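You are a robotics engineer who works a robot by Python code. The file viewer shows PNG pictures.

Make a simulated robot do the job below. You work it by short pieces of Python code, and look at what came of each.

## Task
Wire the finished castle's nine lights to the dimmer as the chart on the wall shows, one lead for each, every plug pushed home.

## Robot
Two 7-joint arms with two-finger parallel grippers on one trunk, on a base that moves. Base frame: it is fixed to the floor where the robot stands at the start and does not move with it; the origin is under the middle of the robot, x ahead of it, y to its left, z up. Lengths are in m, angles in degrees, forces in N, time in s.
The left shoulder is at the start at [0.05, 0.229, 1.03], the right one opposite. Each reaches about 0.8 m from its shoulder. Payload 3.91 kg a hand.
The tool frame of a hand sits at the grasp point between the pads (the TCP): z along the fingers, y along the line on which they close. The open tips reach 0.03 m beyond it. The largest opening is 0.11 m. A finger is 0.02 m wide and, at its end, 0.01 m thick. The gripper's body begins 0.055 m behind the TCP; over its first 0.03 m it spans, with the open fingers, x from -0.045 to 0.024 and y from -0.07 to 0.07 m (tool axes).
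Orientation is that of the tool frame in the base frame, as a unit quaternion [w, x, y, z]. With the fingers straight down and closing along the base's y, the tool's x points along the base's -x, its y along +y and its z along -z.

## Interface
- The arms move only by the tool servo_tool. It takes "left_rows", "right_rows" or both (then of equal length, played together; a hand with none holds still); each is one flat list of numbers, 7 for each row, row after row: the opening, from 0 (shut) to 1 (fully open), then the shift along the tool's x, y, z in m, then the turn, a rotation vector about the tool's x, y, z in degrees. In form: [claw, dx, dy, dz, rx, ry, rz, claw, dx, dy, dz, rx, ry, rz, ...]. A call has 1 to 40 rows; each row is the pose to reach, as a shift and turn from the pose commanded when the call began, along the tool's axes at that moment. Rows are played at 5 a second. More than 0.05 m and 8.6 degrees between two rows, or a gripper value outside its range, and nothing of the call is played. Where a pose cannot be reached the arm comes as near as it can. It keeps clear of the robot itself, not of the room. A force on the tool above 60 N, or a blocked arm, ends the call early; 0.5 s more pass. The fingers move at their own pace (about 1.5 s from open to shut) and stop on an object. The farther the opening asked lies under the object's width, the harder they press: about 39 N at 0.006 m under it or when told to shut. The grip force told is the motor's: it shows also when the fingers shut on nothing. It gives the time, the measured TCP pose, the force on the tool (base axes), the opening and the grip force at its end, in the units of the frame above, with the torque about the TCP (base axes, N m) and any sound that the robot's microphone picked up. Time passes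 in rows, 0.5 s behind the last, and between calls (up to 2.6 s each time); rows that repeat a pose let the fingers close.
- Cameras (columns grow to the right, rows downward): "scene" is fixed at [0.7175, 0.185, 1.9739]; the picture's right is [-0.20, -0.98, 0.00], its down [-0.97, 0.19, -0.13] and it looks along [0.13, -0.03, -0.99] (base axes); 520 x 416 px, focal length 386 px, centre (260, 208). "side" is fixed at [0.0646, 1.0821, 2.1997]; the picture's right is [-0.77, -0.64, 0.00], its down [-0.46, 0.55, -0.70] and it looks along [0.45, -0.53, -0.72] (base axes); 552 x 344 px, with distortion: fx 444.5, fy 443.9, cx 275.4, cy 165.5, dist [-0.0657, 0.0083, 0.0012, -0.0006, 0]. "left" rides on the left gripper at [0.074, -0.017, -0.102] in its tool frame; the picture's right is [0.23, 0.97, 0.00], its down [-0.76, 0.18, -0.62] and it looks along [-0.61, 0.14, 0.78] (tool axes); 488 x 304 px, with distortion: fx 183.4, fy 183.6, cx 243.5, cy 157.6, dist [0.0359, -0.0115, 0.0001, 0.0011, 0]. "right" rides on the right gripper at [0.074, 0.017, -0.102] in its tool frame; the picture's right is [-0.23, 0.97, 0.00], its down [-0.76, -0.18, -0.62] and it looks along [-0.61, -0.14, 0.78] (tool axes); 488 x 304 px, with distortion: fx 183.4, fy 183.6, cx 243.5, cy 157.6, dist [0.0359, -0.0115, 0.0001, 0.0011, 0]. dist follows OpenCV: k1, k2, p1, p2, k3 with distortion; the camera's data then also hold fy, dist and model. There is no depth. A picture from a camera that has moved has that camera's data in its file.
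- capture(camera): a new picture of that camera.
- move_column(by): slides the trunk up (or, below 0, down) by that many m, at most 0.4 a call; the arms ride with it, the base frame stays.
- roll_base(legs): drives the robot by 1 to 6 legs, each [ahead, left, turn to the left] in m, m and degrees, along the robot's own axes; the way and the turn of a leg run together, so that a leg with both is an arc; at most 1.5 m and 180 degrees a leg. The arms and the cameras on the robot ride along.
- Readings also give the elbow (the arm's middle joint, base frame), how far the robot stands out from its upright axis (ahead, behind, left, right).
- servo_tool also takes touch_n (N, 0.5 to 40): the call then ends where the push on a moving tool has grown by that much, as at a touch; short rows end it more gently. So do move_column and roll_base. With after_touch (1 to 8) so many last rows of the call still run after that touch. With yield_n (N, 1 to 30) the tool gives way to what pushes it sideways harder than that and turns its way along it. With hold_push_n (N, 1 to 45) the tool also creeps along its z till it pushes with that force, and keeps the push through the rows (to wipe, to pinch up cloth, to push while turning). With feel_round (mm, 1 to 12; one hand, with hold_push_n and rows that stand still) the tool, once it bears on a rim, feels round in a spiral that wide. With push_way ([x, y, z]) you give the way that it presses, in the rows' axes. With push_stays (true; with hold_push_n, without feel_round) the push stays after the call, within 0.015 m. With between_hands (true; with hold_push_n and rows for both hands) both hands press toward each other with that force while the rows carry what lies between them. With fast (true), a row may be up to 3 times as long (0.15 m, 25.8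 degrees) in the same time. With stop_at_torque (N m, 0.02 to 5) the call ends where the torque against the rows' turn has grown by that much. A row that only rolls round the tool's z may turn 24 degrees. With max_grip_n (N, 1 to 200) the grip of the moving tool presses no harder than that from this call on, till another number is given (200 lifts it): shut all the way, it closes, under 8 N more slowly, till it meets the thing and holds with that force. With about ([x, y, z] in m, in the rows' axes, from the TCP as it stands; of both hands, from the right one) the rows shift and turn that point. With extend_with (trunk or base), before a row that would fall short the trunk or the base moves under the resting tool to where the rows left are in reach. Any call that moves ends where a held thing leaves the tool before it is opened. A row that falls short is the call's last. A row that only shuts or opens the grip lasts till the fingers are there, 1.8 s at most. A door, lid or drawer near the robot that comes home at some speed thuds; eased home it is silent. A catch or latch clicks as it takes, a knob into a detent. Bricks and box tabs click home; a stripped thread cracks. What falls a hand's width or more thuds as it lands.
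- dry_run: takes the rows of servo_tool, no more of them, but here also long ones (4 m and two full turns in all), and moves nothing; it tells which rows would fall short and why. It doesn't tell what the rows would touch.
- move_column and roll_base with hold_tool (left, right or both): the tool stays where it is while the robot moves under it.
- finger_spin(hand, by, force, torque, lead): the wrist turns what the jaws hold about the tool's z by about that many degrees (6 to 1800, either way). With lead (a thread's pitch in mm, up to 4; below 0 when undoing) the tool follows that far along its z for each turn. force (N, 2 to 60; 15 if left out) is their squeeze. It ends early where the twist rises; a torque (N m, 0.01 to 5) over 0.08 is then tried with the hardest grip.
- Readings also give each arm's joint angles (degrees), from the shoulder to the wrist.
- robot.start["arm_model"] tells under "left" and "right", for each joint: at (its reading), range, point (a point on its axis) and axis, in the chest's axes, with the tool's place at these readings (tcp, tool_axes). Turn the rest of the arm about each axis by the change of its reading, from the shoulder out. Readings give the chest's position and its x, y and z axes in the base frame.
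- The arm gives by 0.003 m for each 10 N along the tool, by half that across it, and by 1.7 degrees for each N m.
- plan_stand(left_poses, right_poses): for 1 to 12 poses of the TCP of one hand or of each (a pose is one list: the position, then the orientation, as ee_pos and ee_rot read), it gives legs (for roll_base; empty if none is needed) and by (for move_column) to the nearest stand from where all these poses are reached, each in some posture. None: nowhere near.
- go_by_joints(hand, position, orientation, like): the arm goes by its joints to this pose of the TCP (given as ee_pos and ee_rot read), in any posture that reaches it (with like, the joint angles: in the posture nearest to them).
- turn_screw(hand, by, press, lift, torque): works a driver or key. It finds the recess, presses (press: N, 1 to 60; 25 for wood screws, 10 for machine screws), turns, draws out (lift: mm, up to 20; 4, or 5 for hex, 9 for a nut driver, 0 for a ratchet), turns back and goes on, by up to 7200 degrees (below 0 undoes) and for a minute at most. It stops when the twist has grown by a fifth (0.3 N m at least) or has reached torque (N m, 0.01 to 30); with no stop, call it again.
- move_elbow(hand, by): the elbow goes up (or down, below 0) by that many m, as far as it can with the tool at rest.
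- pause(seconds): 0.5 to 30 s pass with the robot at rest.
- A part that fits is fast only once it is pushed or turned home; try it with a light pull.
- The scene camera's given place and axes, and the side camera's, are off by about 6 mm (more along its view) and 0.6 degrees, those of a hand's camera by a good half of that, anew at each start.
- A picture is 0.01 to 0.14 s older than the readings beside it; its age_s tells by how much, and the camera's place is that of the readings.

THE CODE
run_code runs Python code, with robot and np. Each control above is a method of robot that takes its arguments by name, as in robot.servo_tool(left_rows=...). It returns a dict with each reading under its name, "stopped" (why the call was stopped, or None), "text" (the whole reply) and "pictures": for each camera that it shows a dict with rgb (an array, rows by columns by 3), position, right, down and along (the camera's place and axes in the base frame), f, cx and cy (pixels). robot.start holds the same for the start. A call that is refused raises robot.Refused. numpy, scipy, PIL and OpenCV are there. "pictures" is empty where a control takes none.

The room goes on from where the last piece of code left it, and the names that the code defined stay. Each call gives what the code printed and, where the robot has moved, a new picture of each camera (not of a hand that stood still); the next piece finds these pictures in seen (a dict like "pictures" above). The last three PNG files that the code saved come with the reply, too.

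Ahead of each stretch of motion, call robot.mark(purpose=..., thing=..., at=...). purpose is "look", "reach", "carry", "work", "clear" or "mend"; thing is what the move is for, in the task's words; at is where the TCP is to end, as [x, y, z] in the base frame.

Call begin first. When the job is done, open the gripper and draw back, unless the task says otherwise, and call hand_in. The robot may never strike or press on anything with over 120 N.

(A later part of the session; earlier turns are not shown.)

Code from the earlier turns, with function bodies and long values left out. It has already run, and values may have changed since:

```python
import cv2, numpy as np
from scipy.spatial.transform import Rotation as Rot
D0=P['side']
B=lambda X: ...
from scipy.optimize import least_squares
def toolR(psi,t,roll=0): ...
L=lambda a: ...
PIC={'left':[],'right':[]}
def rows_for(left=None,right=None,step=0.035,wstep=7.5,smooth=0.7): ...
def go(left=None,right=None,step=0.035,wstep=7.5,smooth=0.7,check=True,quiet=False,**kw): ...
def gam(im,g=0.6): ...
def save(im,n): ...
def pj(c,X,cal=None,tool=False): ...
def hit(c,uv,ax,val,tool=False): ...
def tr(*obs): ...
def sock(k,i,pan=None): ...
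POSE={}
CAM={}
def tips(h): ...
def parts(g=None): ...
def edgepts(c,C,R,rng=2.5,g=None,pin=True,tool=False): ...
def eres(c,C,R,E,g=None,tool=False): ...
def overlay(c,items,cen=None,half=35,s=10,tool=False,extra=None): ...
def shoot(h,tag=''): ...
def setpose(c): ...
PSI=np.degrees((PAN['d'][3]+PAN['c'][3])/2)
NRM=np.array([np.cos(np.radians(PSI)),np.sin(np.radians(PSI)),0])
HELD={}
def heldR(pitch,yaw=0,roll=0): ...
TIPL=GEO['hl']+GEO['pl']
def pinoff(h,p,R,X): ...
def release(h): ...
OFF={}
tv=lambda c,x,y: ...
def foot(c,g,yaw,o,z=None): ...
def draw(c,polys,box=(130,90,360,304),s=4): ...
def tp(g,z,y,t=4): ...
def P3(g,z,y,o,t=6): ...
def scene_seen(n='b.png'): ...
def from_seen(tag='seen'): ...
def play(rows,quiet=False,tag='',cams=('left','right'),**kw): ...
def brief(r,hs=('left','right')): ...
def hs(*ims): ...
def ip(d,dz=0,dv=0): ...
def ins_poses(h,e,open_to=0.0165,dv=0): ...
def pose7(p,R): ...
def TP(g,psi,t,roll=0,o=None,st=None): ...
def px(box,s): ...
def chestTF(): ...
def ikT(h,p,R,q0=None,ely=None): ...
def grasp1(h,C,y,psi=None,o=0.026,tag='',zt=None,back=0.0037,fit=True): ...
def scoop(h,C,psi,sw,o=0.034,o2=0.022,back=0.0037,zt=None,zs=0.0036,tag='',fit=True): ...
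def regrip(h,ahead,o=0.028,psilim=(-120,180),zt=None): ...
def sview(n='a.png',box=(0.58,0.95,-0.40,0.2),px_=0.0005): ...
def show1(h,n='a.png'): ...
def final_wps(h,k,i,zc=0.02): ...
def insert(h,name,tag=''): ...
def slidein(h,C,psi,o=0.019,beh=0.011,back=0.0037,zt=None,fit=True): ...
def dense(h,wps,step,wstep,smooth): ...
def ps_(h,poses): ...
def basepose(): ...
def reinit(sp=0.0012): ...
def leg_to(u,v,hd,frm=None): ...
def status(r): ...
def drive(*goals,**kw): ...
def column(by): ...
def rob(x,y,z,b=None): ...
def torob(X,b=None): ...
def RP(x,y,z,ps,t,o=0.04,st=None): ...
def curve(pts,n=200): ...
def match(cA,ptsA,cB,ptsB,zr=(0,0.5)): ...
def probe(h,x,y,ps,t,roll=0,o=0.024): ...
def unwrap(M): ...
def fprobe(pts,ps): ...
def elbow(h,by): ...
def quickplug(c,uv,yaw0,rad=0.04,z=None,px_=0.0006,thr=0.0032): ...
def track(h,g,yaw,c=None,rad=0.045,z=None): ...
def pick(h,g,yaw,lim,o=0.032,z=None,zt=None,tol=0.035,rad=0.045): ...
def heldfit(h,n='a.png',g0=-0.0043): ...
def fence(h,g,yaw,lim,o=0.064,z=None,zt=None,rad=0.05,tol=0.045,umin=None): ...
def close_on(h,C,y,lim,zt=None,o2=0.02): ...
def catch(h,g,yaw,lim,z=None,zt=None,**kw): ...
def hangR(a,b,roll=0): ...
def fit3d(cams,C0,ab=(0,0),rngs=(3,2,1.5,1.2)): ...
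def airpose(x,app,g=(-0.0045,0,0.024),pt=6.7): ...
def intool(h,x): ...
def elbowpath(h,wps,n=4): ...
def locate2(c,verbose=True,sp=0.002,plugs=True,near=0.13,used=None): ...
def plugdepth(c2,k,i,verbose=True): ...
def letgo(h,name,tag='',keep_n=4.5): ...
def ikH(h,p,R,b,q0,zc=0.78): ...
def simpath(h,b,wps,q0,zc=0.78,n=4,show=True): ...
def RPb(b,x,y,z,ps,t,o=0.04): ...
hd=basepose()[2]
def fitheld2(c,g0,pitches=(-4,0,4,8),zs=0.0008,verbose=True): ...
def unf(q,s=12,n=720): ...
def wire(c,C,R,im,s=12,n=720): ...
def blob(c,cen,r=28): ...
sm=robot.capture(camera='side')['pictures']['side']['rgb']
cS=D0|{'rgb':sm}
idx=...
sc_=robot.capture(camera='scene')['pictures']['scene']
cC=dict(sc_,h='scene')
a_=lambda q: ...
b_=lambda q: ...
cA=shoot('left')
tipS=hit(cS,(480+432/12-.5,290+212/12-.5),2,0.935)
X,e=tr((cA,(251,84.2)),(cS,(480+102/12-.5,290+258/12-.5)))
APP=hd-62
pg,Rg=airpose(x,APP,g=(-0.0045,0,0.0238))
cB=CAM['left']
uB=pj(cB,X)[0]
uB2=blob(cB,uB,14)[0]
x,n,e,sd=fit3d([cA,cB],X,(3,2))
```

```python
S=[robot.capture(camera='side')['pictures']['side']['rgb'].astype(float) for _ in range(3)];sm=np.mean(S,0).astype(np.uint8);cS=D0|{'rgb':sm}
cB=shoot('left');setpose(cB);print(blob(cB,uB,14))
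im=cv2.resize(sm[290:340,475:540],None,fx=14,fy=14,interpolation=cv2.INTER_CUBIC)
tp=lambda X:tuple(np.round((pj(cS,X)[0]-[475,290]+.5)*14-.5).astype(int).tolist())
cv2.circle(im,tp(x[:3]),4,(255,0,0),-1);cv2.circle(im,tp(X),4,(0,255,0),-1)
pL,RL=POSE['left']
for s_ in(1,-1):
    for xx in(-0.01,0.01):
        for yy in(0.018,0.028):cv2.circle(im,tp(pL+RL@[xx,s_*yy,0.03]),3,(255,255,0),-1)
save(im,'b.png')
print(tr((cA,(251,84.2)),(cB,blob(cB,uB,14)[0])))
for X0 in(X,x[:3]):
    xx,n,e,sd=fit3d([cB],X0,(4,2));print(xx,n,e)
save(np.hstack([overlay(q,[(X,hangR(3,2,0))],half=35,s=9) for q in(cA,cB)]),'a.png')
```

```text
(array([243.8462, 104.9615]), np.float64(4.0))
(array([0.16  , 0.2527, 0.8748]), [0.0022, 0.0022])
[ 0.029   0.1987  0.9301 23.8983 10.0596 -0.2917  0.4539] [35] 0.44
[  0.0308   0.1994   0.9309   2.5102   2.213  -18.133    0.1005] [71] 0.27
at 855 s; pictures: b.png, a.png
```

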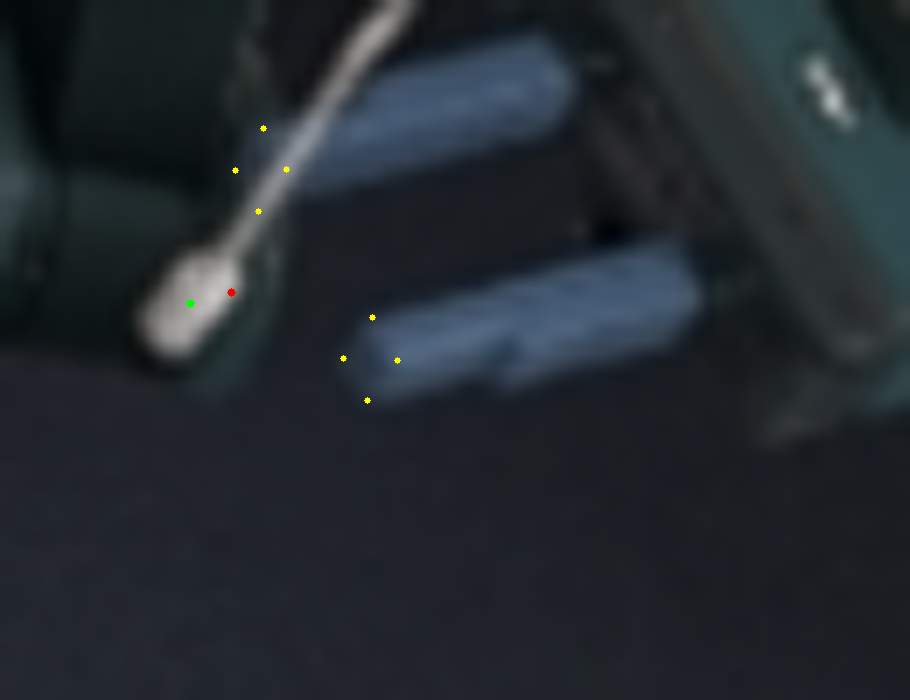

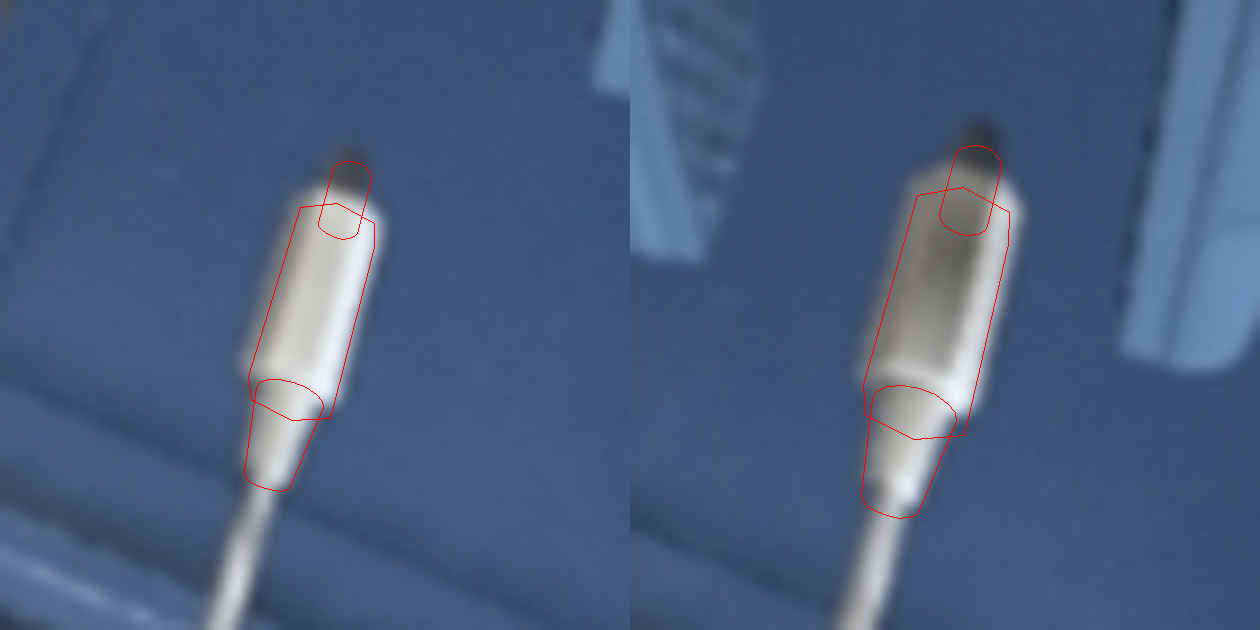

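```python
def fit3d2(cams,C0,ab,side=None,rngs=(3,2,1.5,1.2),roll=-18):
    x=np.r_[C0,ab,roll,0.];x0=x.copy()
    for rng in rngs:
        Es=[edgepts(c,x[:3],hangR(*x[3:6]),rng,pin=False) for c in cams]
        def f(x):
            out=[]
            for c,E in zip(cams,Es):
                if len(E):r,w=eres(c,x[:3],hangR(*x[3:6]),E);out.append((r+x[6])*w/0.6)
            if side:out.append((pj(side[0],x[:3]-hangR(*x[3:6])[:,0]*0.001)[0]-side[1])/side[2])
            return np.concatenate(out+[(x-x0)/[0.01,0.01,0.01,15,15,30,0.3]])
        s=least_squares(f,x,loss='soft_l1',f_scale=2,x_scale=[.001]*3+[2,2,10,.3]);x=s.x
    sd=np.sqrt(np.diag(np.linalg.inv(s.jac.T@s.jac)))
    return x,[len(E) for E in Es],round(float(np.sqrt(np.mean(s.fun[:-9]**2))*0.6),2),sd
uS=np.array([475+190/14-.5,290+303/14-.5])
for cams in([cA],[cB],[cA,cB]):
    x,n,e,sd=fit3d2(cams,[0.033,0.2005,0.930],(2,2),(cS,uS,0.25));print(x,n,e,sd[:5],intool('left',x))
save(np.hstack([overlay(q,[(x[:3],hangR(*x[3:6]))],half=35,s=9) for q in(cA,cB)]),'a.png')
```

```text
[  0.0341   0.2018   0.9292   1.1375   3.4849 -49.7702  -0.2243] [63] 0.34 [0.0007 0.0003 0.0005 9.8909 3.6246] (array([-0.0062, -0.0005,  0.0588]), np.float64(5.975008470596822), np.float64(-2.103347409416278))
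[  0.0339   0.2007   0.9286   3.9317   1.8551 -16.4081   0.171 ] [70] 0.35 [0.0006 0.0003 0.0004 3.3926 1.447 ] (array([-0.0068,  0.0004,  0.0582]), np.float64(7.671483441398911), np.float64(0.6501203517504576))
[  0.0335   0.2004   0.9294   0.4199   0.7307 -17.9263   0.0911] [60, 72] 0.33 [0.0007 0.0003 0.0004 2.7002 1.1135] (array([-0.006 ,  0.0004,  0.0576]), np.float64(4.045989950228653), np.float64(-0.011266354677256068))
at 855 s; pictures: a.png
```

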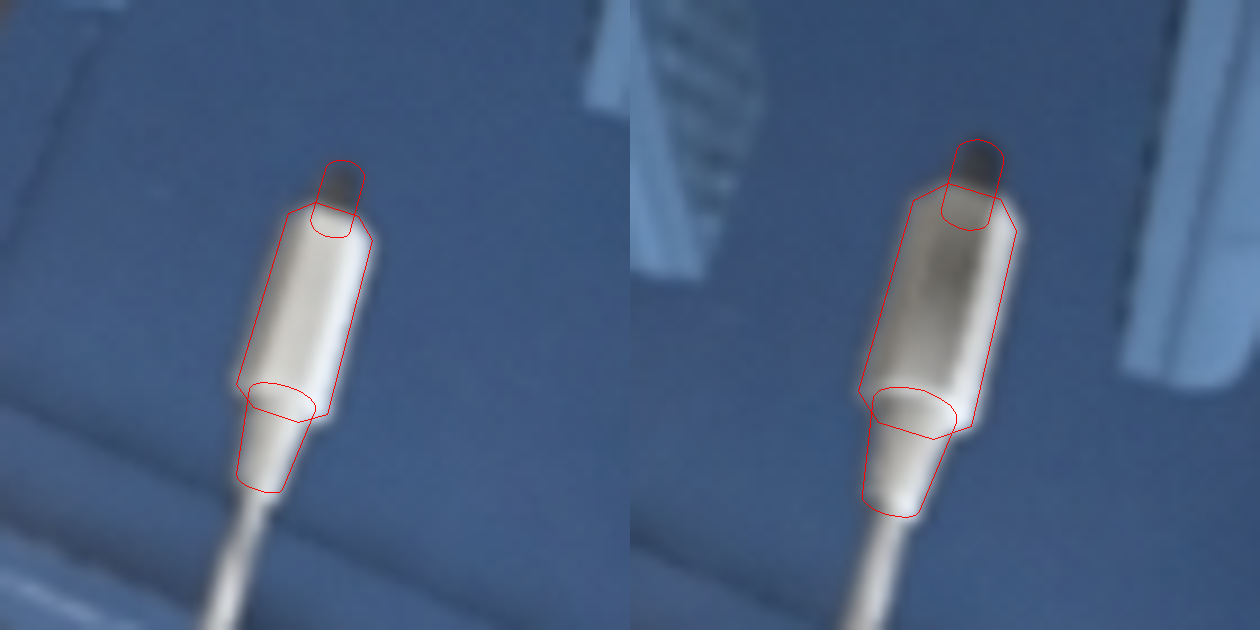

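```python
x[3:5]=[1.0,1.0];pg,Rg=airpose(x,APP,g=(-0.0045,0,0.0235))
robot.mark(purpose="reach",thing="free plug of the hanging lead",at=L(B(pg)))
r=go(left=[(pg,Rg,0.028)],step=0.012,cams=('left',));cC_=CAM['left']
for cams,sd_ in(([cC_],None),([cA,cB,cC_],None),([cA,cB,cC_],(cS,uS,0.4))):
    x2,n,e,sd=fit3d2(cams,x[:3],x[3:5],sd_);print(x2,n,e,sd[:5],intool('left',x2))
save(np.hstack([overlay(q,[(x2[:3],hangR(*x2[3:6]))],half=35,s=9) for q in(cB,cC_)]),'a.png')
S=[robot.capture(camera='side')['pictures']['side']['rgb'].astype(float) for _ in range(2)];sm=np.mean(S,0).astype(np.uint8)
im=cv2.resize(sm[290:340,465:530],None,fx=14,fy=14,interpolation=cv2.INTER_CUBIC)
tp=lambda X:tuple(np.round((pj(cS,X)[0]-[465,290]+.5)*14-.5).astype(int).tolist())
cv2.circle(im,tp(x2[:3]),4,(255,0,0),-1);pL,RL=POSE['left']
for s_ in(1,-1):
    for xx in(-0.01,0.01):
        for yy in(0.014,0.024):cv2.circle(im,tp(pL+RL@[xx,s_*yy,0.03]),3,(255,255,0),-1)
save(im,'b.png')
```

```text
t=857.9 stopped=None
 left tips=[0.0396 0.204  0.9337] rd-est=[-0.   0.5  0.4] F=[ 0.1 -0.4  0.3] open=0.0289 grip=0.1 elbow=[-0.4  -0.06  0.99] q=[ 33  45 -65 111 132  -3  95]
 {'stops so far': '1, the hardest at 88 N'}
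[  0.0346   0.2015   0.9292  -5.0673  -1.0714 -19.7475  -0.3507] [54] 0.26 [0.0039 0.0015 0.003  4.788  1.8075] (array([-0.0051, -0.0001,  0.0248]), np.float64(0.04771174378291667), np.float64(-1.1038489913407898))
[  0.0352   0.2012   0.9287  -0.9775   0.1416 -17.768    0.1055] [50, 76, 51] 0.38 [0.001  0.0004 0.0006 2.1697 0.8759] (array([-0.0056,  0.0004,  0.0252]), np.float64(4.225041241042127), np.float64(-0.2444965780770907))
[  0.0346   0.201    0.929    1.0067   0.9015 -15.7557   0.1136] [50, 73, 51] 0.39 [0.0007 0.0003 0.0004 1.971  0.8114] (array([-0.0053,  0.0003,  0.0246]), np.float64(6.3330126555638975), np.float64(0.020491162059184078))
at 863 s; pictures: scene, left, side, a.png, b.png
```

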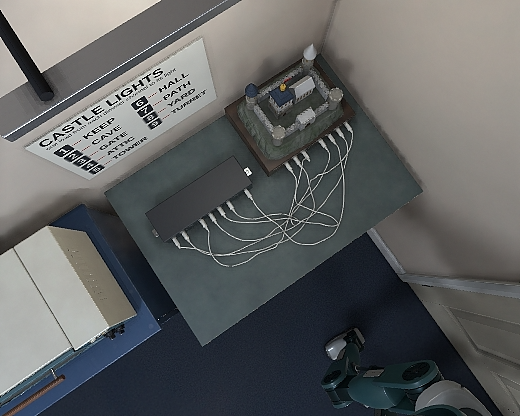

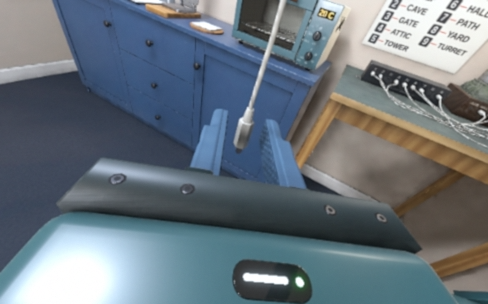

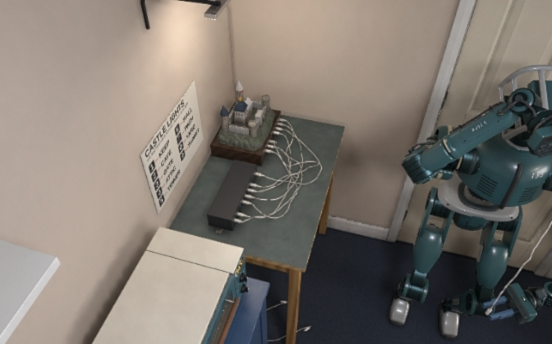

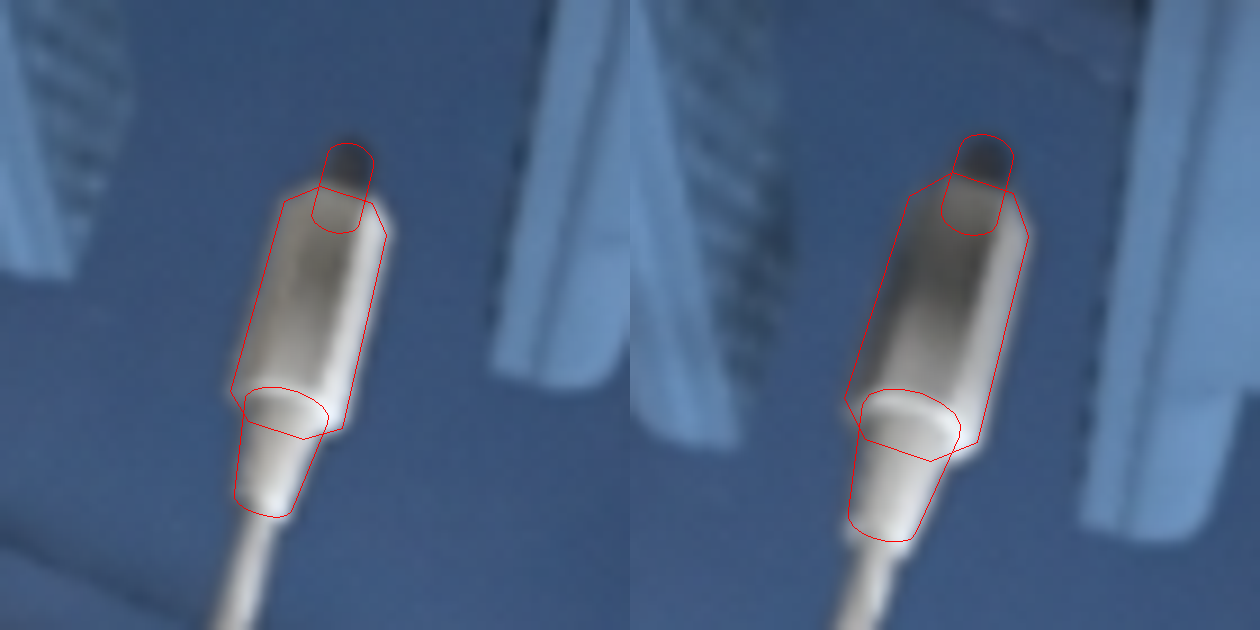

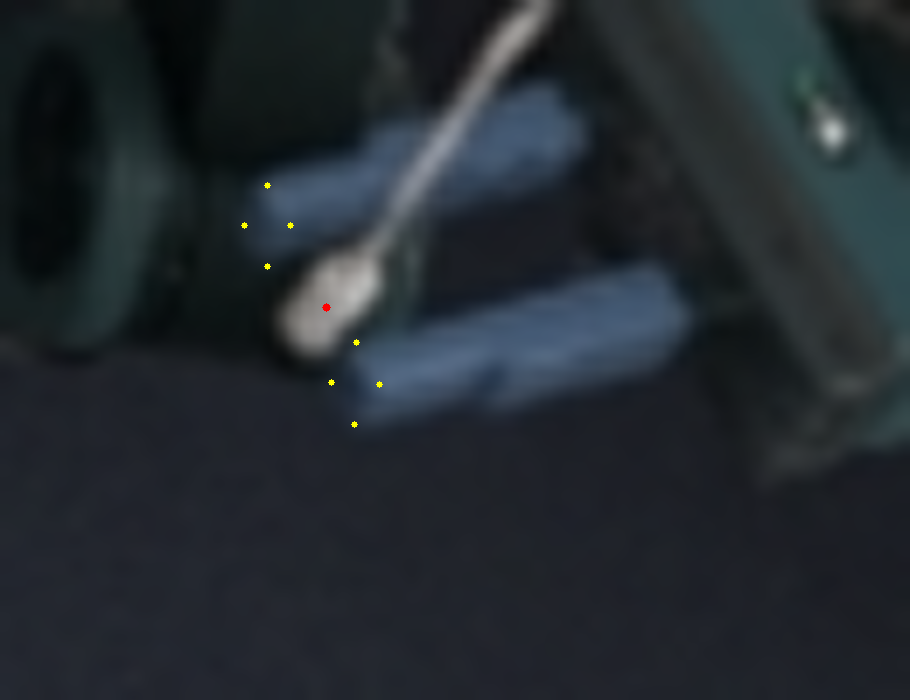

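```python
robot.mark(purpose="reach",thing="free plug of the hanging lead",at=L(B(POSE['left'][0])))
r=play({'left':np.array([[0.026/0.11,-0.0005,0,0.0012,0,0,0],[0,-0.0005,0,0.0012,0,0,0]])},cams=('left',))
cs_=[shoot('left') for _ in range(2)]+[CAM['left']];cl=dict(cs_[0]);cl['rgb']=np.mean([q['rgb'].astype(float) for q in cs_],0).astype(np.uint8)
x=fitheld2(cl,np.array([-0.0048,0,0.0236]),pitches=(2,6))
def wire2(c,C,R,half=30,s=12):
    cen=pj(c,C,tool=True)[0];x0=int(round(cen[0]))-half;y0=int(round(cen[1]))-half;n=2*half*s
    im=gam(overlay(c,[],cen=cen,half=half,s=s)).copy();raw=im.copy()
    tp=lambda uv:np.round(n-1-((np.array(uv)-[x0,y0]+.5)*s-.5)).astype(np.int32)
    R30=R@Rot.from_euler('x',30,degrees=True).as_matrix()
    for p,m in zip(parts(),(6,16,16)):
        uv=tp(pj(c,C+p@R30.T,tool=True))
        for k in range(0,len(p),m):cv2.polylines(im,[uv[k:k+m]],True,(255,0,0),1)
        if m==6:
            for k in range(6):cv2.line(im,tuple(map(int,uv[k])),tuple(map(int,uv[k+6])),(255,0,0),1)
    return np.hstack([im,raw]),(x0,y0)
im,org=wire2(cl,np.array([-0.0048,0,0.0236]),heldR(6));save(im,'a.png')
```

```text
t=864.5 stopped=None
 left tips=[0.0404 0.2045 0.9334] rd-est=[-0.9  0.1  0.7] F=[-0.6  0.9 -0.6] open=0.0106 grip=38.8 elbow=[-0.4  -0.07  0.99] q=[ 33  45 -65 111 132  -3  95]
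 {'stops so far': '1, the hardest at 88 N'}
[-0.0063 -0.0009  0.0237 17.6981 -0.3561  2.5376 -0.0063] 11 9.3
[-0.0069 -0.0013  0.0238 14.4027 -0.2331 -1.5899 -0.0734] 15 10.8
at 867 s; pictures: scene, left, side, a.png
```

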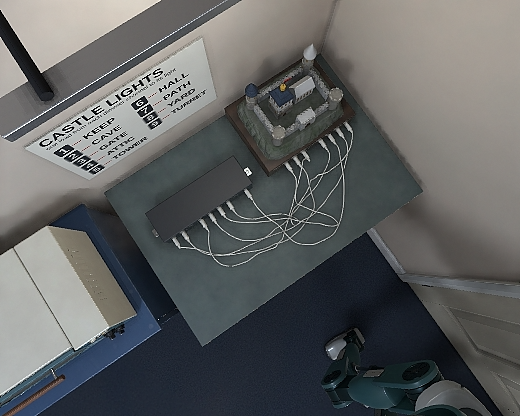

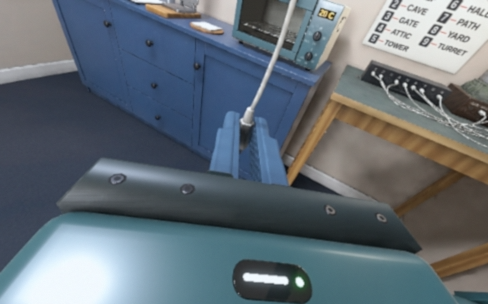

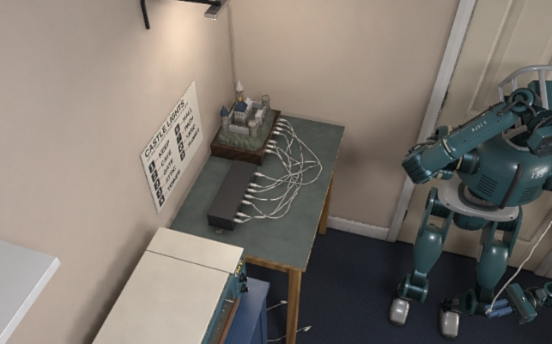

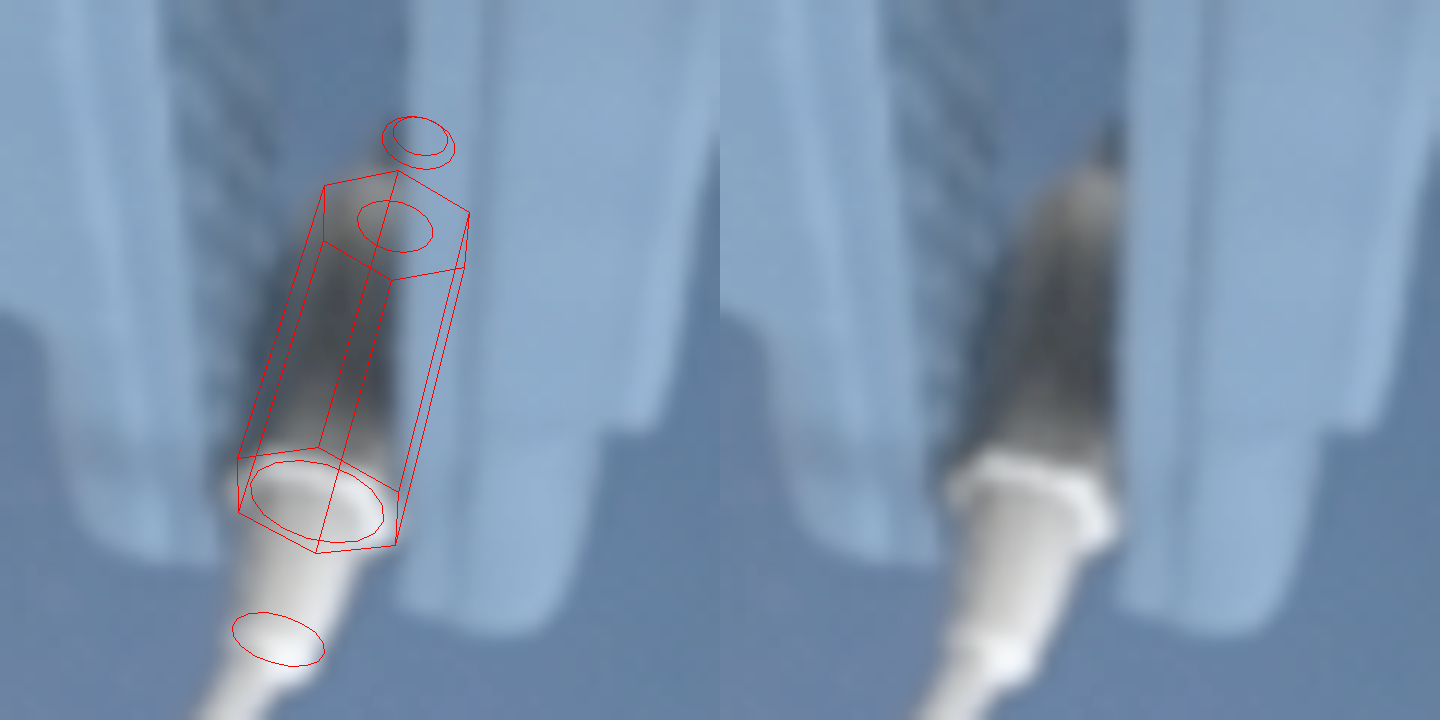

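```python
HELD['left']=(np.array([-0.0046,0,0.0236]),5.0)
TGT={'left':('d',7),'right':('c',4)}
robot.mark(purpose="carry",thing="lead for channel 8 - YARD",at=L(B([0.785,-0.135,0.93])))
r=drive((0.335,-0.14,0))
hd=basepose()[2]
TOOLT={'right':1.5}
def front(h,X,gap):
    """TCP pose with the pin's tip `gap` before socket X"""
    g,pt=HELD[h];R=toolR(PSI,TOOLT.get(h,pt));d=R@heldR(pt)[:,0];return X-NRM*gap-d*TIPL-R@g,R
tl=tips('left');print(tl)
wl=[TP([0.80,-0.14,0.935],100,-50,0,0),TP([0.825,-0.16,0.925],60,-10,0,0),TP([0.85,-0.178,0.90],12,5,0,0,0.025)]+final_wps('left','d',7)
wr=[TP([0.845,-0.21,1.36],22,70,0,0),TP([0.855,-0.30,1.13],8,45,0,0),TP([0.855,-0.40,0.96],2,15,0,0),TP([0.857,-0.443,0.90],0,3,0,0,0.025)]+final_wps('right','c',4)
elbowpath('right',wr);print();elbowpath('left',wl)
rows=rows_for(wl,wr);print(len(rows['left']))
def track_rows(h,M):
    p,R=POSE[h];return np.array([p+R@m[1:4]+(R@Rot.from_rotvec(np.radians(m[4:])).as_matrix())@HELD[h][0] for m in M])
PL_,PR_=track_rows('left',rows['left']),track_rows('right',rows['right']);print(np.round(np.linalg.norm(PL_-PR_,axis=1),2))
```

```text
t 872.5 stopped None base [ 0.335 -0.143 -0.047  1.18 ] out [0.47, 0.295, 0.506, 0.381] heard None [-0.401, 0.102]
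   left [ 0.788 -0.148  0.934] elbow [0.52 0.29 0.99] q [ 34  46 -67 111 133  -2  95] F [ 1.4  0.2 -0.5] 0.0106
   right [ 0.795 -0.142  1.555] elbow [ 0.64 -0.45  1.34] q [119  17 -43  87  63 -80  37] F [-0.1  0.9 -0.9] 0.0105
[ 0.7881 -0.1478  0.9337]
[111  25 -47 101  61 -85  44] 0.0 [ 0.65 -0.49  1.29] r 0.47
[102  32 -51 111  58 -87  49] 0.0 [ 0.65 -0.52  1.25] r 0.49
[ 93  39 -55 118  59 -92  55] 0.0 [ 0.63 -0.56  1.2 ] r 0.51
[ 83  46 -60 121  58 -92  58] 0.0 [ 0.61 -0.58  1.16] r 0.52
[ 76  51 -63 114  64 -91  52] 0.0 [ 0.59 -0.6   1.14] r 0.52
[ 71  52 -66 102  69 -90  44] 0.0 [ 0.58 -0.6   1.12] r 0.52
[ 69  51 -68  95  72 -90  39] 0.0 [ 0.58 -0.6   1.11] r 0.52
[ 68  50 -69  87  74 -91  34] 0.0 [ 0.59 -0.6   1.11] r 0.52
[ 67  48 -70  83  74 -90  33] 0.0 [ 0.59 -0.59  1.1 ] r 0.51
[ 67  46 -70  80  73 -88  31] 0.0 [ 0.6  -0.58  1.1 ] r 0.51
[ 67  45 -70  77  73 -88  30] 0.0 [ 0.6  -0.58  1.09] r 0.51
[ 66  44 -70  75  72 -87  29] 0.0 [ 0.6  -0.57  1.09] r 0.50
[ 66  43 -70  74  72 -87  28] 0.0 [ 0.61 -0.57  1.09] r 0.51
[ 66  43 -70  73  72 -87  28] 0.0 [ 0.61 -0.57  1.09] r 0.51

[  81   46 -110  111  144   -1  108] 0.0 [0.61 0.3  1.14] r 0.52
[ 104   35 -128  105  146  -15  119] 0.0 [0.64 0.25 1.23] r 0.50
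[ 111   18 -131   91  142  -36  117] 0.0 [0.67 0.17 1.27] r 0.46
[ 112    2 -133   75  138  -56  109] 0.0 [0.68 0.08 1.28] r 0.41
[ 110   -3 -132   71  130  -58   91] 0.0 [0.68 0.05 1.27] r 0.40
[ 108   -7 -132   69  122  -58   73] 0.0 [0.68 0.03 1.26] r 0.39
[ 104   -7 -132   65  120  -58   66] 0.0 [0.68 0.03 1.24] r 0.39
[ 100   -8 -131   60  119  -58   57] 0.0 [0.69 0.03 1.22] r 0.40
[  99   -9 -131   57  119  -58   56] 0.0 [0.69 0.02 1.21] r 0.39
[  97   -9 -131   54  119  -59   54] 0.0 [0.69 0.02 1.2 ] r 0.39
[  97   -9 -131   53  119  -59   54] 0.0 [0.69 0.02 1.2 ] r 0.39
[  96  -10 -131   52  119  -60   53] 0.0 [0.69 0.02 1.2 ] r 0.39
26
[0.62 0.59 0.56 0.52 0.49 0.46 0.43 0.4  0.37 0.35 0.32 0.29 0.27 0.25 0.24 0.23 0.23 0.23 0.23 0.24 0.25 0.26 0.26 0.27 0.27 0.27]
at 873 s; pictures: scene, right, left, side
```

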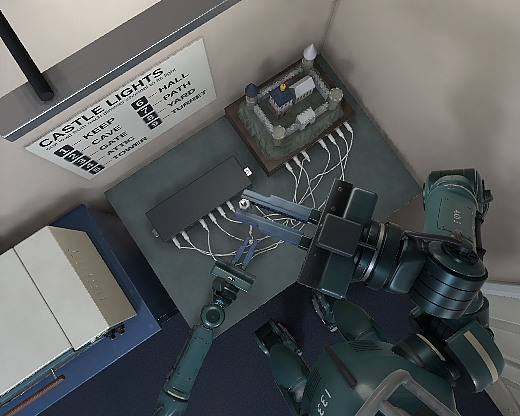

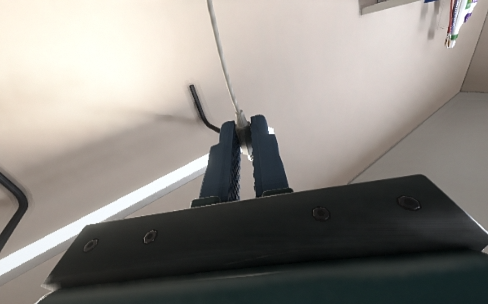

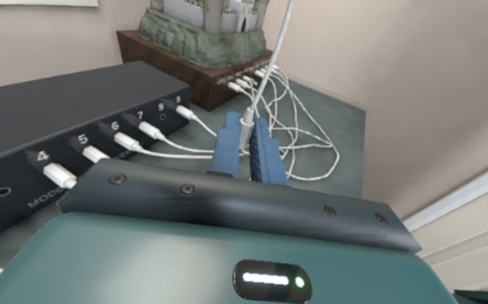

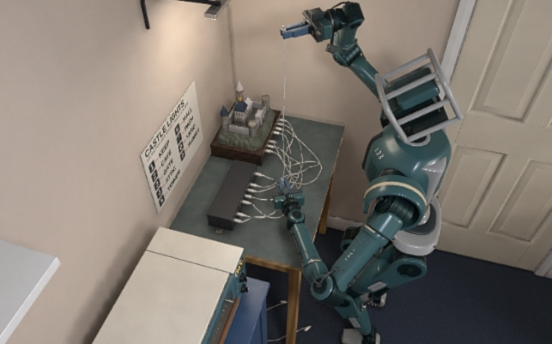

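```python
robot.mark(purpose="carry",thing="lead for channel 8 - YARD",at=L(B(POSE['right'][0])))
r=elbow('right',-0.07)
elbowpath('right',wr)
```

```text
t 875.6 stopped None base [ 0.333 -0.143 -0.06   1.181] out [0.47, 0.295, 0.505, 0.295] heard None [-0.401, 0.102]
   left [ 0.788 -0.148  0.934] elbow [0.52 0.29 0.99] q [ 34  45 -66 111 132  -3  95] F [ 0.2 -0.4  0.1] 0.0106
   right [ 0.795 -0.143  1.555] elbow [ 0.67 -0.31  1.29] q [ 106  -10   -8   87   28 -103   15] F [-0.5  0.1 -0.4] 0.0105
[  93   -7  -11  101   26 -111   17] 0.0 [ 0.69 -0.33  1.22] r 0.40
[  81    1  -17  110   27 -113   21] 0.0 [ 0.69 -0.37  1.15] r 0.42
[  72   18  -27  118   38 -113   35] 0.0 [ 0.67 -0.46  1.11] r 0.46
[  60   26  -30  120   38 -113   39] 0.0 [ 0.64 -0.5   1.05] r 0.47
[  51   31  -27  114   43 -113   35] 0.0 [ 0.6  -0.52  1.03] r 0.46
[  46   34  -27  102   46 -112   30] 0.0 [ 0.58 -0.54  1.01] r 0.47
[  45   34  -28   95   47 -112   26] 0.0 [ 0.58 -0.54  1.01] r 0.47
[  46   34  -29   86   47 -111   23] 0.0 [ 0.58 -0.54  1.01] r 0.47
[  46   34  -30   83   47 -109   21] 0.0 [ 0.58 -0.54  1.01] r 0.47
[  46   33  -31   79   46 -107   20] 0.0 [ 0.59 -0.53  1.01] r 0.46
[  47   32  -31   77   45 -105   19] 0.0 [ 0.59 -0.53  1.01] r 0.46
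[  47   31  -31   74   44 -104   18] 0.0 [ 0.59 -0.52  1.01] r 0.46
[  48   30  -31   73   44 -104   17] 0.0 [ 0.6  -0.52  1.01] r 0.46
[  48   30  -31   72   44 -104   17] 0.0 [ 0.6  -0.52  1.01] r 0.46
at 876 s; pictures: scene, side
```

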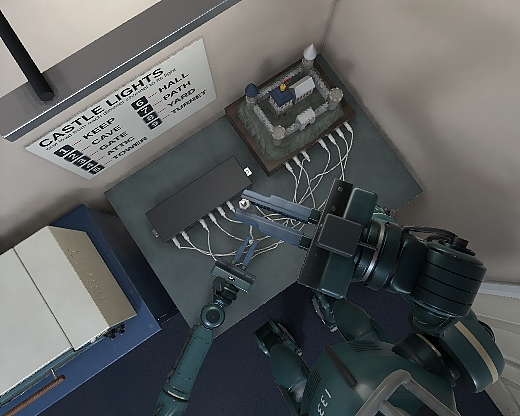

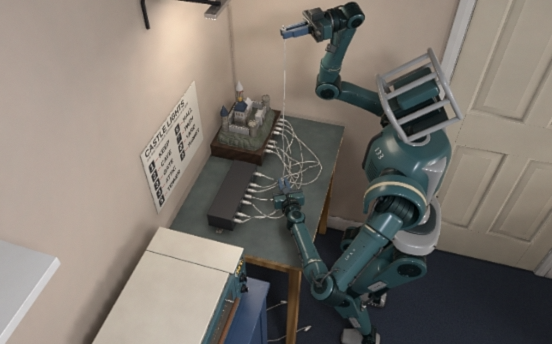

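```python
robot.mark(purpose="carry",thing="lead for channel 8 - YARD",at=L(B(wr[-1][0])))
r=go(left=wl,right=wr)
def check(h,n):
    c=CAM[h];k,i=TGT[h];p,R,m=locate2(c,plugs=False);e0=pinoff(h,p,R,sock(k,i))[0];p,R,m=locate2(c);e,d=pinoff(h,p,R,sock(k,i));print(' pin-socket mm',np.round(e0*1000,1),np.round(e*1000,1),'dir',np.round(d,3));OFF[h]=(e+e0)/2
    im,org=wire2(c,HELD[h][0],heldR(HELD[h][1]),half=36,s=10);a=np.radians(np.arange(0,360,15))
    uv=pj(c,(np.array([sock(k,i)+[0,0.0036*np.cos(b),0.0036*np.sin(b)] for b in a])-p)@R,tool=True)
    im=np.ascontiguousarray(im);cv2.polylines(im,[np.round(719-((uv-org+.5)*10-.5)).astype(np.int32)],True,(0,255,0),1);save(im,n)
check('left','a.png');check('right','b.png')
```

```text
t=883.3 stopped=None
 left tips=[ 0.891  -0.1818  0.8518] rd-est=[ 0.8  0.1 -0.6] F=[0.4 0.1 0.3] open=0.0106 grip=39.1 elbow=[0.69 0.03 1.18] q=[  93   -8 -123   52  111  -64   55]
 right tips=[ 0.8896 -0.4481  0.8562] rd-est=[0.3 0.1 0.2] F=[0.1 0.3 0.2] open=0.0105 grip=39.3 elbow=[ 0.6  -0.55  1.06] q=[ 58  39 -53  72  61 -95  24]
 {'stops so far': '1, the hardest at 88 N'}
left sockets [('d', 3, 0.82), ('c', 1, 0.92)] res [ 0. -0. -0.  0.] plugs [] dp [0.1 0.3 1.2] dr [-0.01 -0.    0.02] gap 0.3 blur 0.0 sd [0.2 0.5 0.2]
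left sockets [('d', 3, 0.82), ('c', 1, 0.92)] res [0.2 0.1 0.  0.2] plugs [('d4', 48), ('d5', 75), ('d6', 53), ('d7', 10), ('d9', 69)] dp [ 0.2 -1.3  0.9] dr [0.38 0.01 0.36] gap -0.4 blur 0.03 sd [0.2 0.1 0.1]
 pin-socket mm [-4.8  1.3 -0.5] [-4.6 -0.  -0.9] dir [ 1.     0.006 -0.007]
right sockets [('c', 1, 0.92)] res [-0.  0.] plugs [] dp [ 0.4 -0.3  0.1] dr [ 0.   -0.   -0.01] gap 0.3 blur 0.0 sd [1.1 1.2 1.3]
right sockets [('c', 1, 0.92)] res [0.2 0.2] plugs [('c2', 101), ('c3', 61), ('c4', 55), ('c6', 20), ('c7', 65), ('c8', 81), ('c9', 81)] dp [ 0.2 -1.1  0.3] dr [ 0.12 -0.02  0.19] gap -0.19 blur -0.17 sd [0.3 0.1 0.1]
 pin-socket mm [-3.1  0.1  1.2] [-3.3 -0.5  1.4] dir [ 0.999 -0.002  0.043]
at 885 s; pictures: scene, right, left, side, a.png, b.png
```

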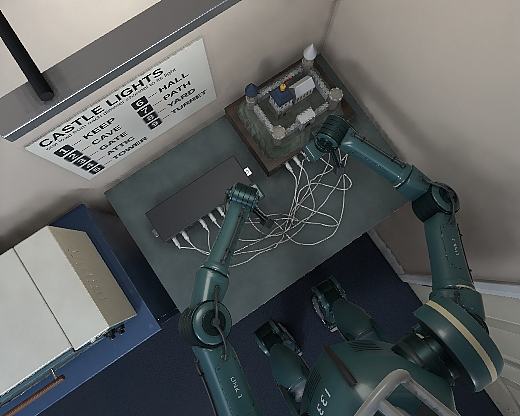

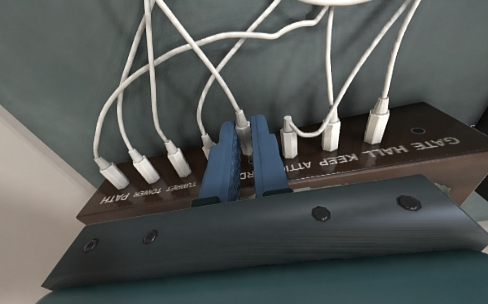

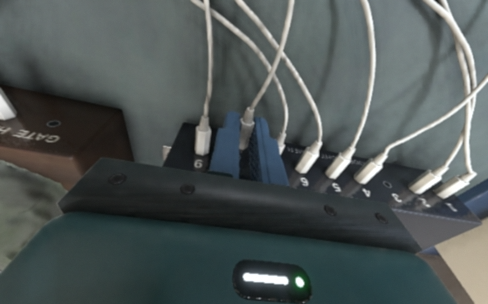

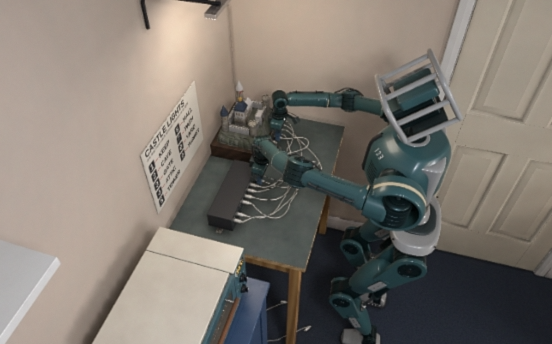

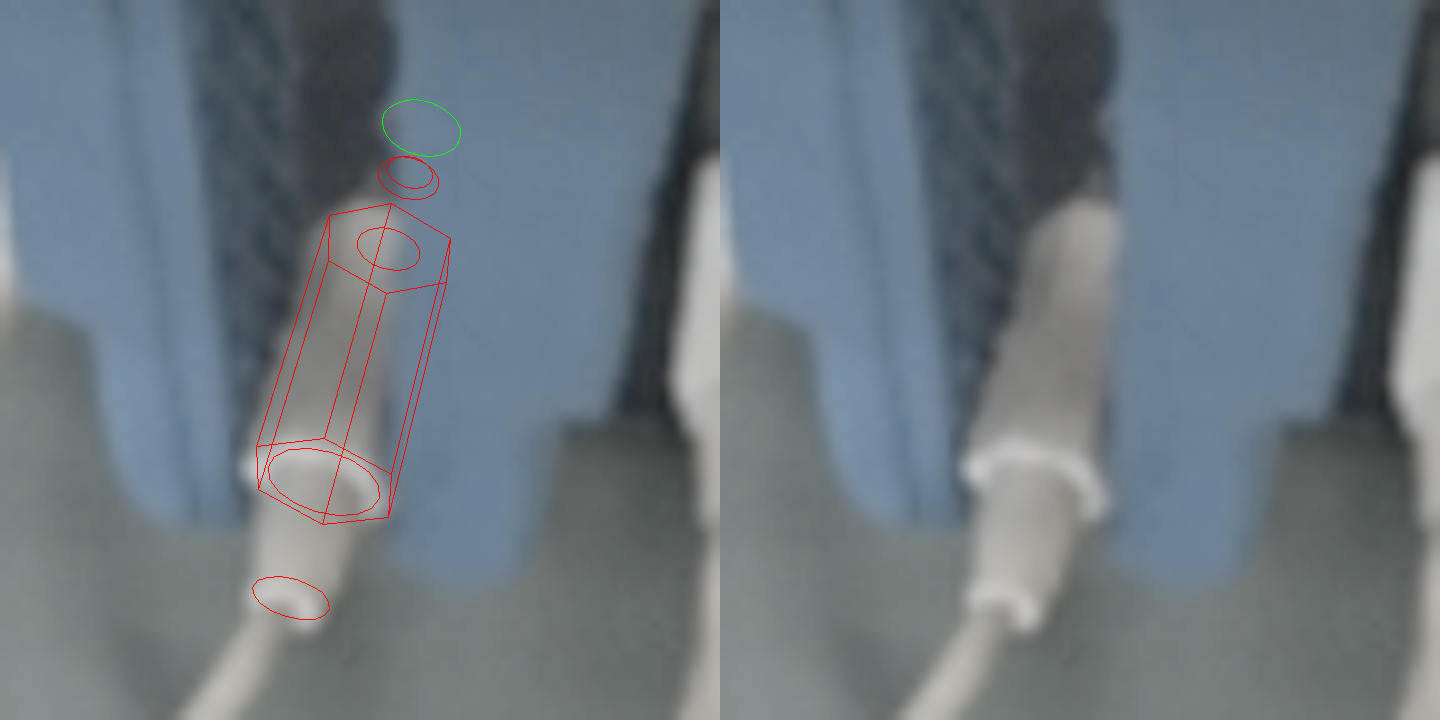

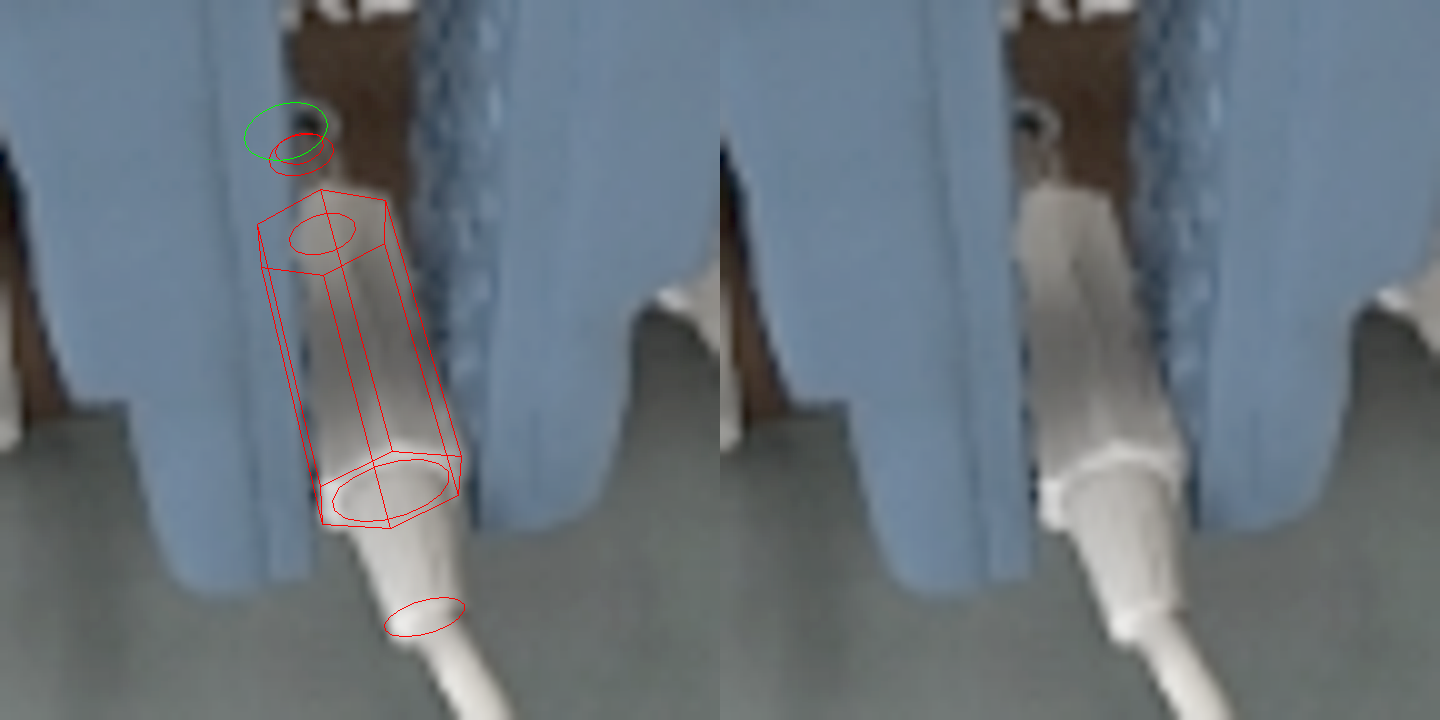

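```python
OFF['left']=np.array([-0.0047,0.0008,-0.0005]);OFF['right']=np.array([-0.0032,0.0,0.0012])
def seated(h,idx,n=None):
    c=shoot(h);setpose(c);p,R,m=locate2(c,plugs=False,verbose=False);c2=dict(c,p=p,R=R);k=TGT[h][0];its=[plugdepth(c2,k,i) for i in idx]
    if n:save(gam(overlay(c2,[b[3] for b in its if b],cen=pj(c2,sock(*TGT[h]))[0],half=80,s=6)),n)
ok,r=insert('left','dimmer channel 8');print(ok)
if ok:
    letgo('left','dimmer channel 8',keep_n=6);seated('left',(4,5,7,8),'a.png')
    ok,r=insert('right','castle socket YARD');print(ok)
    if ok:letgo('right','castle socket YARD',keep_n=6);seated('right',(2,3,4,6),'b.png')
```

```text
t=888.0 stopped=None
 left tips=[ 0.9111 -0.1827  0.8526] rd-est=[-5.3  0.7 -0.8] F=[-9.8  1.3 -1.5] open=0.0106 grip=39.3 elbow=[0.69 0.02 1.17] q=[  89  -10 -120   43  108  -68   50]
 {'heard': 'snap', 'stops so far': '1, the hardest at 88 N'}
  depth/offset mm [10.7  1.2 -0.7] n 1
True
t=890.1 stopped=None
 left tips=[ 0.9096 -0.1828  0.8531] rd-est=[-0.2 -0.2  0.9] F=[-0.2  0.1  0.1] open=0.0188 grip=0.0 elbow=[0.69 0.02 1.17] q=[  89  -10 -120   42  108  -67   50]
 {'stops so far': '1, the hardest at 88 N'}
d 5 gap mm 0.2 roll -16 yaw 1.4 pitch 2.1 blur 0.15 score 36/55
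d 6 gap mm 0.3 roll -19 yaw -0.7 pitch 5.1 blur 0.05 score 35/56
d 8 gap mm -0.9 roll -33 yaw -2.2 pitch 0.6 blur -0.28 score 37/54
d 9 gap mm -0.5 roll 17 yaw -2.7 pitch 0.9 blur -0.24 score 37/53
t=893.0 stopped=None
 right tips=[ 0.9082 -0.4482  0.8551] rd-est=[-3.5 -0.6 -1.7] F=[-8.6  0.6  0.6] open=0.0105 grip=38.9 elbow=[ 0.61 -0.54  1.06] q=[ 60  36 -53  66  60 -94  21]
 {'heard': 'snap', 'stops so far': '1, the hardest at 88 N'}
  depth/offset mm [11.  -0.4 -1.4] n 1
True
t=894.9 stopped=None
 right tips=[ 0.9069 -0.4487  0.8547] rd-est=[-0.3 -0.8 -0.6] F=[0.1 0.3 0.3] open=0.0176 grip=0.1 elbow=[ 0.61 -0.54  1.06] q=[ 59  36 -53  66  60 -94  21]
 {'stops so far': '1, the hardest at 88 N'}
c 3 gap mm -0.1 roll 38 yaw -0.2 pitch 1.6 blur -0.01 score 69/94
c 4 gap mm -0.4 roll 18 yaw -2.7 pitch -0.0 blur 0.13 score 50/61
c 5 gap mm -1.2 roll -22 yaw -0.1 pitch -0.1 blur -0.33 score 51/75
c 7 gap mm -0.5 roll -28 yaw -1.4 pitch -1.3 blur -0.35 score 76/91
at 896 s; pictures: scene, right, left, side, a.png, b.png
```

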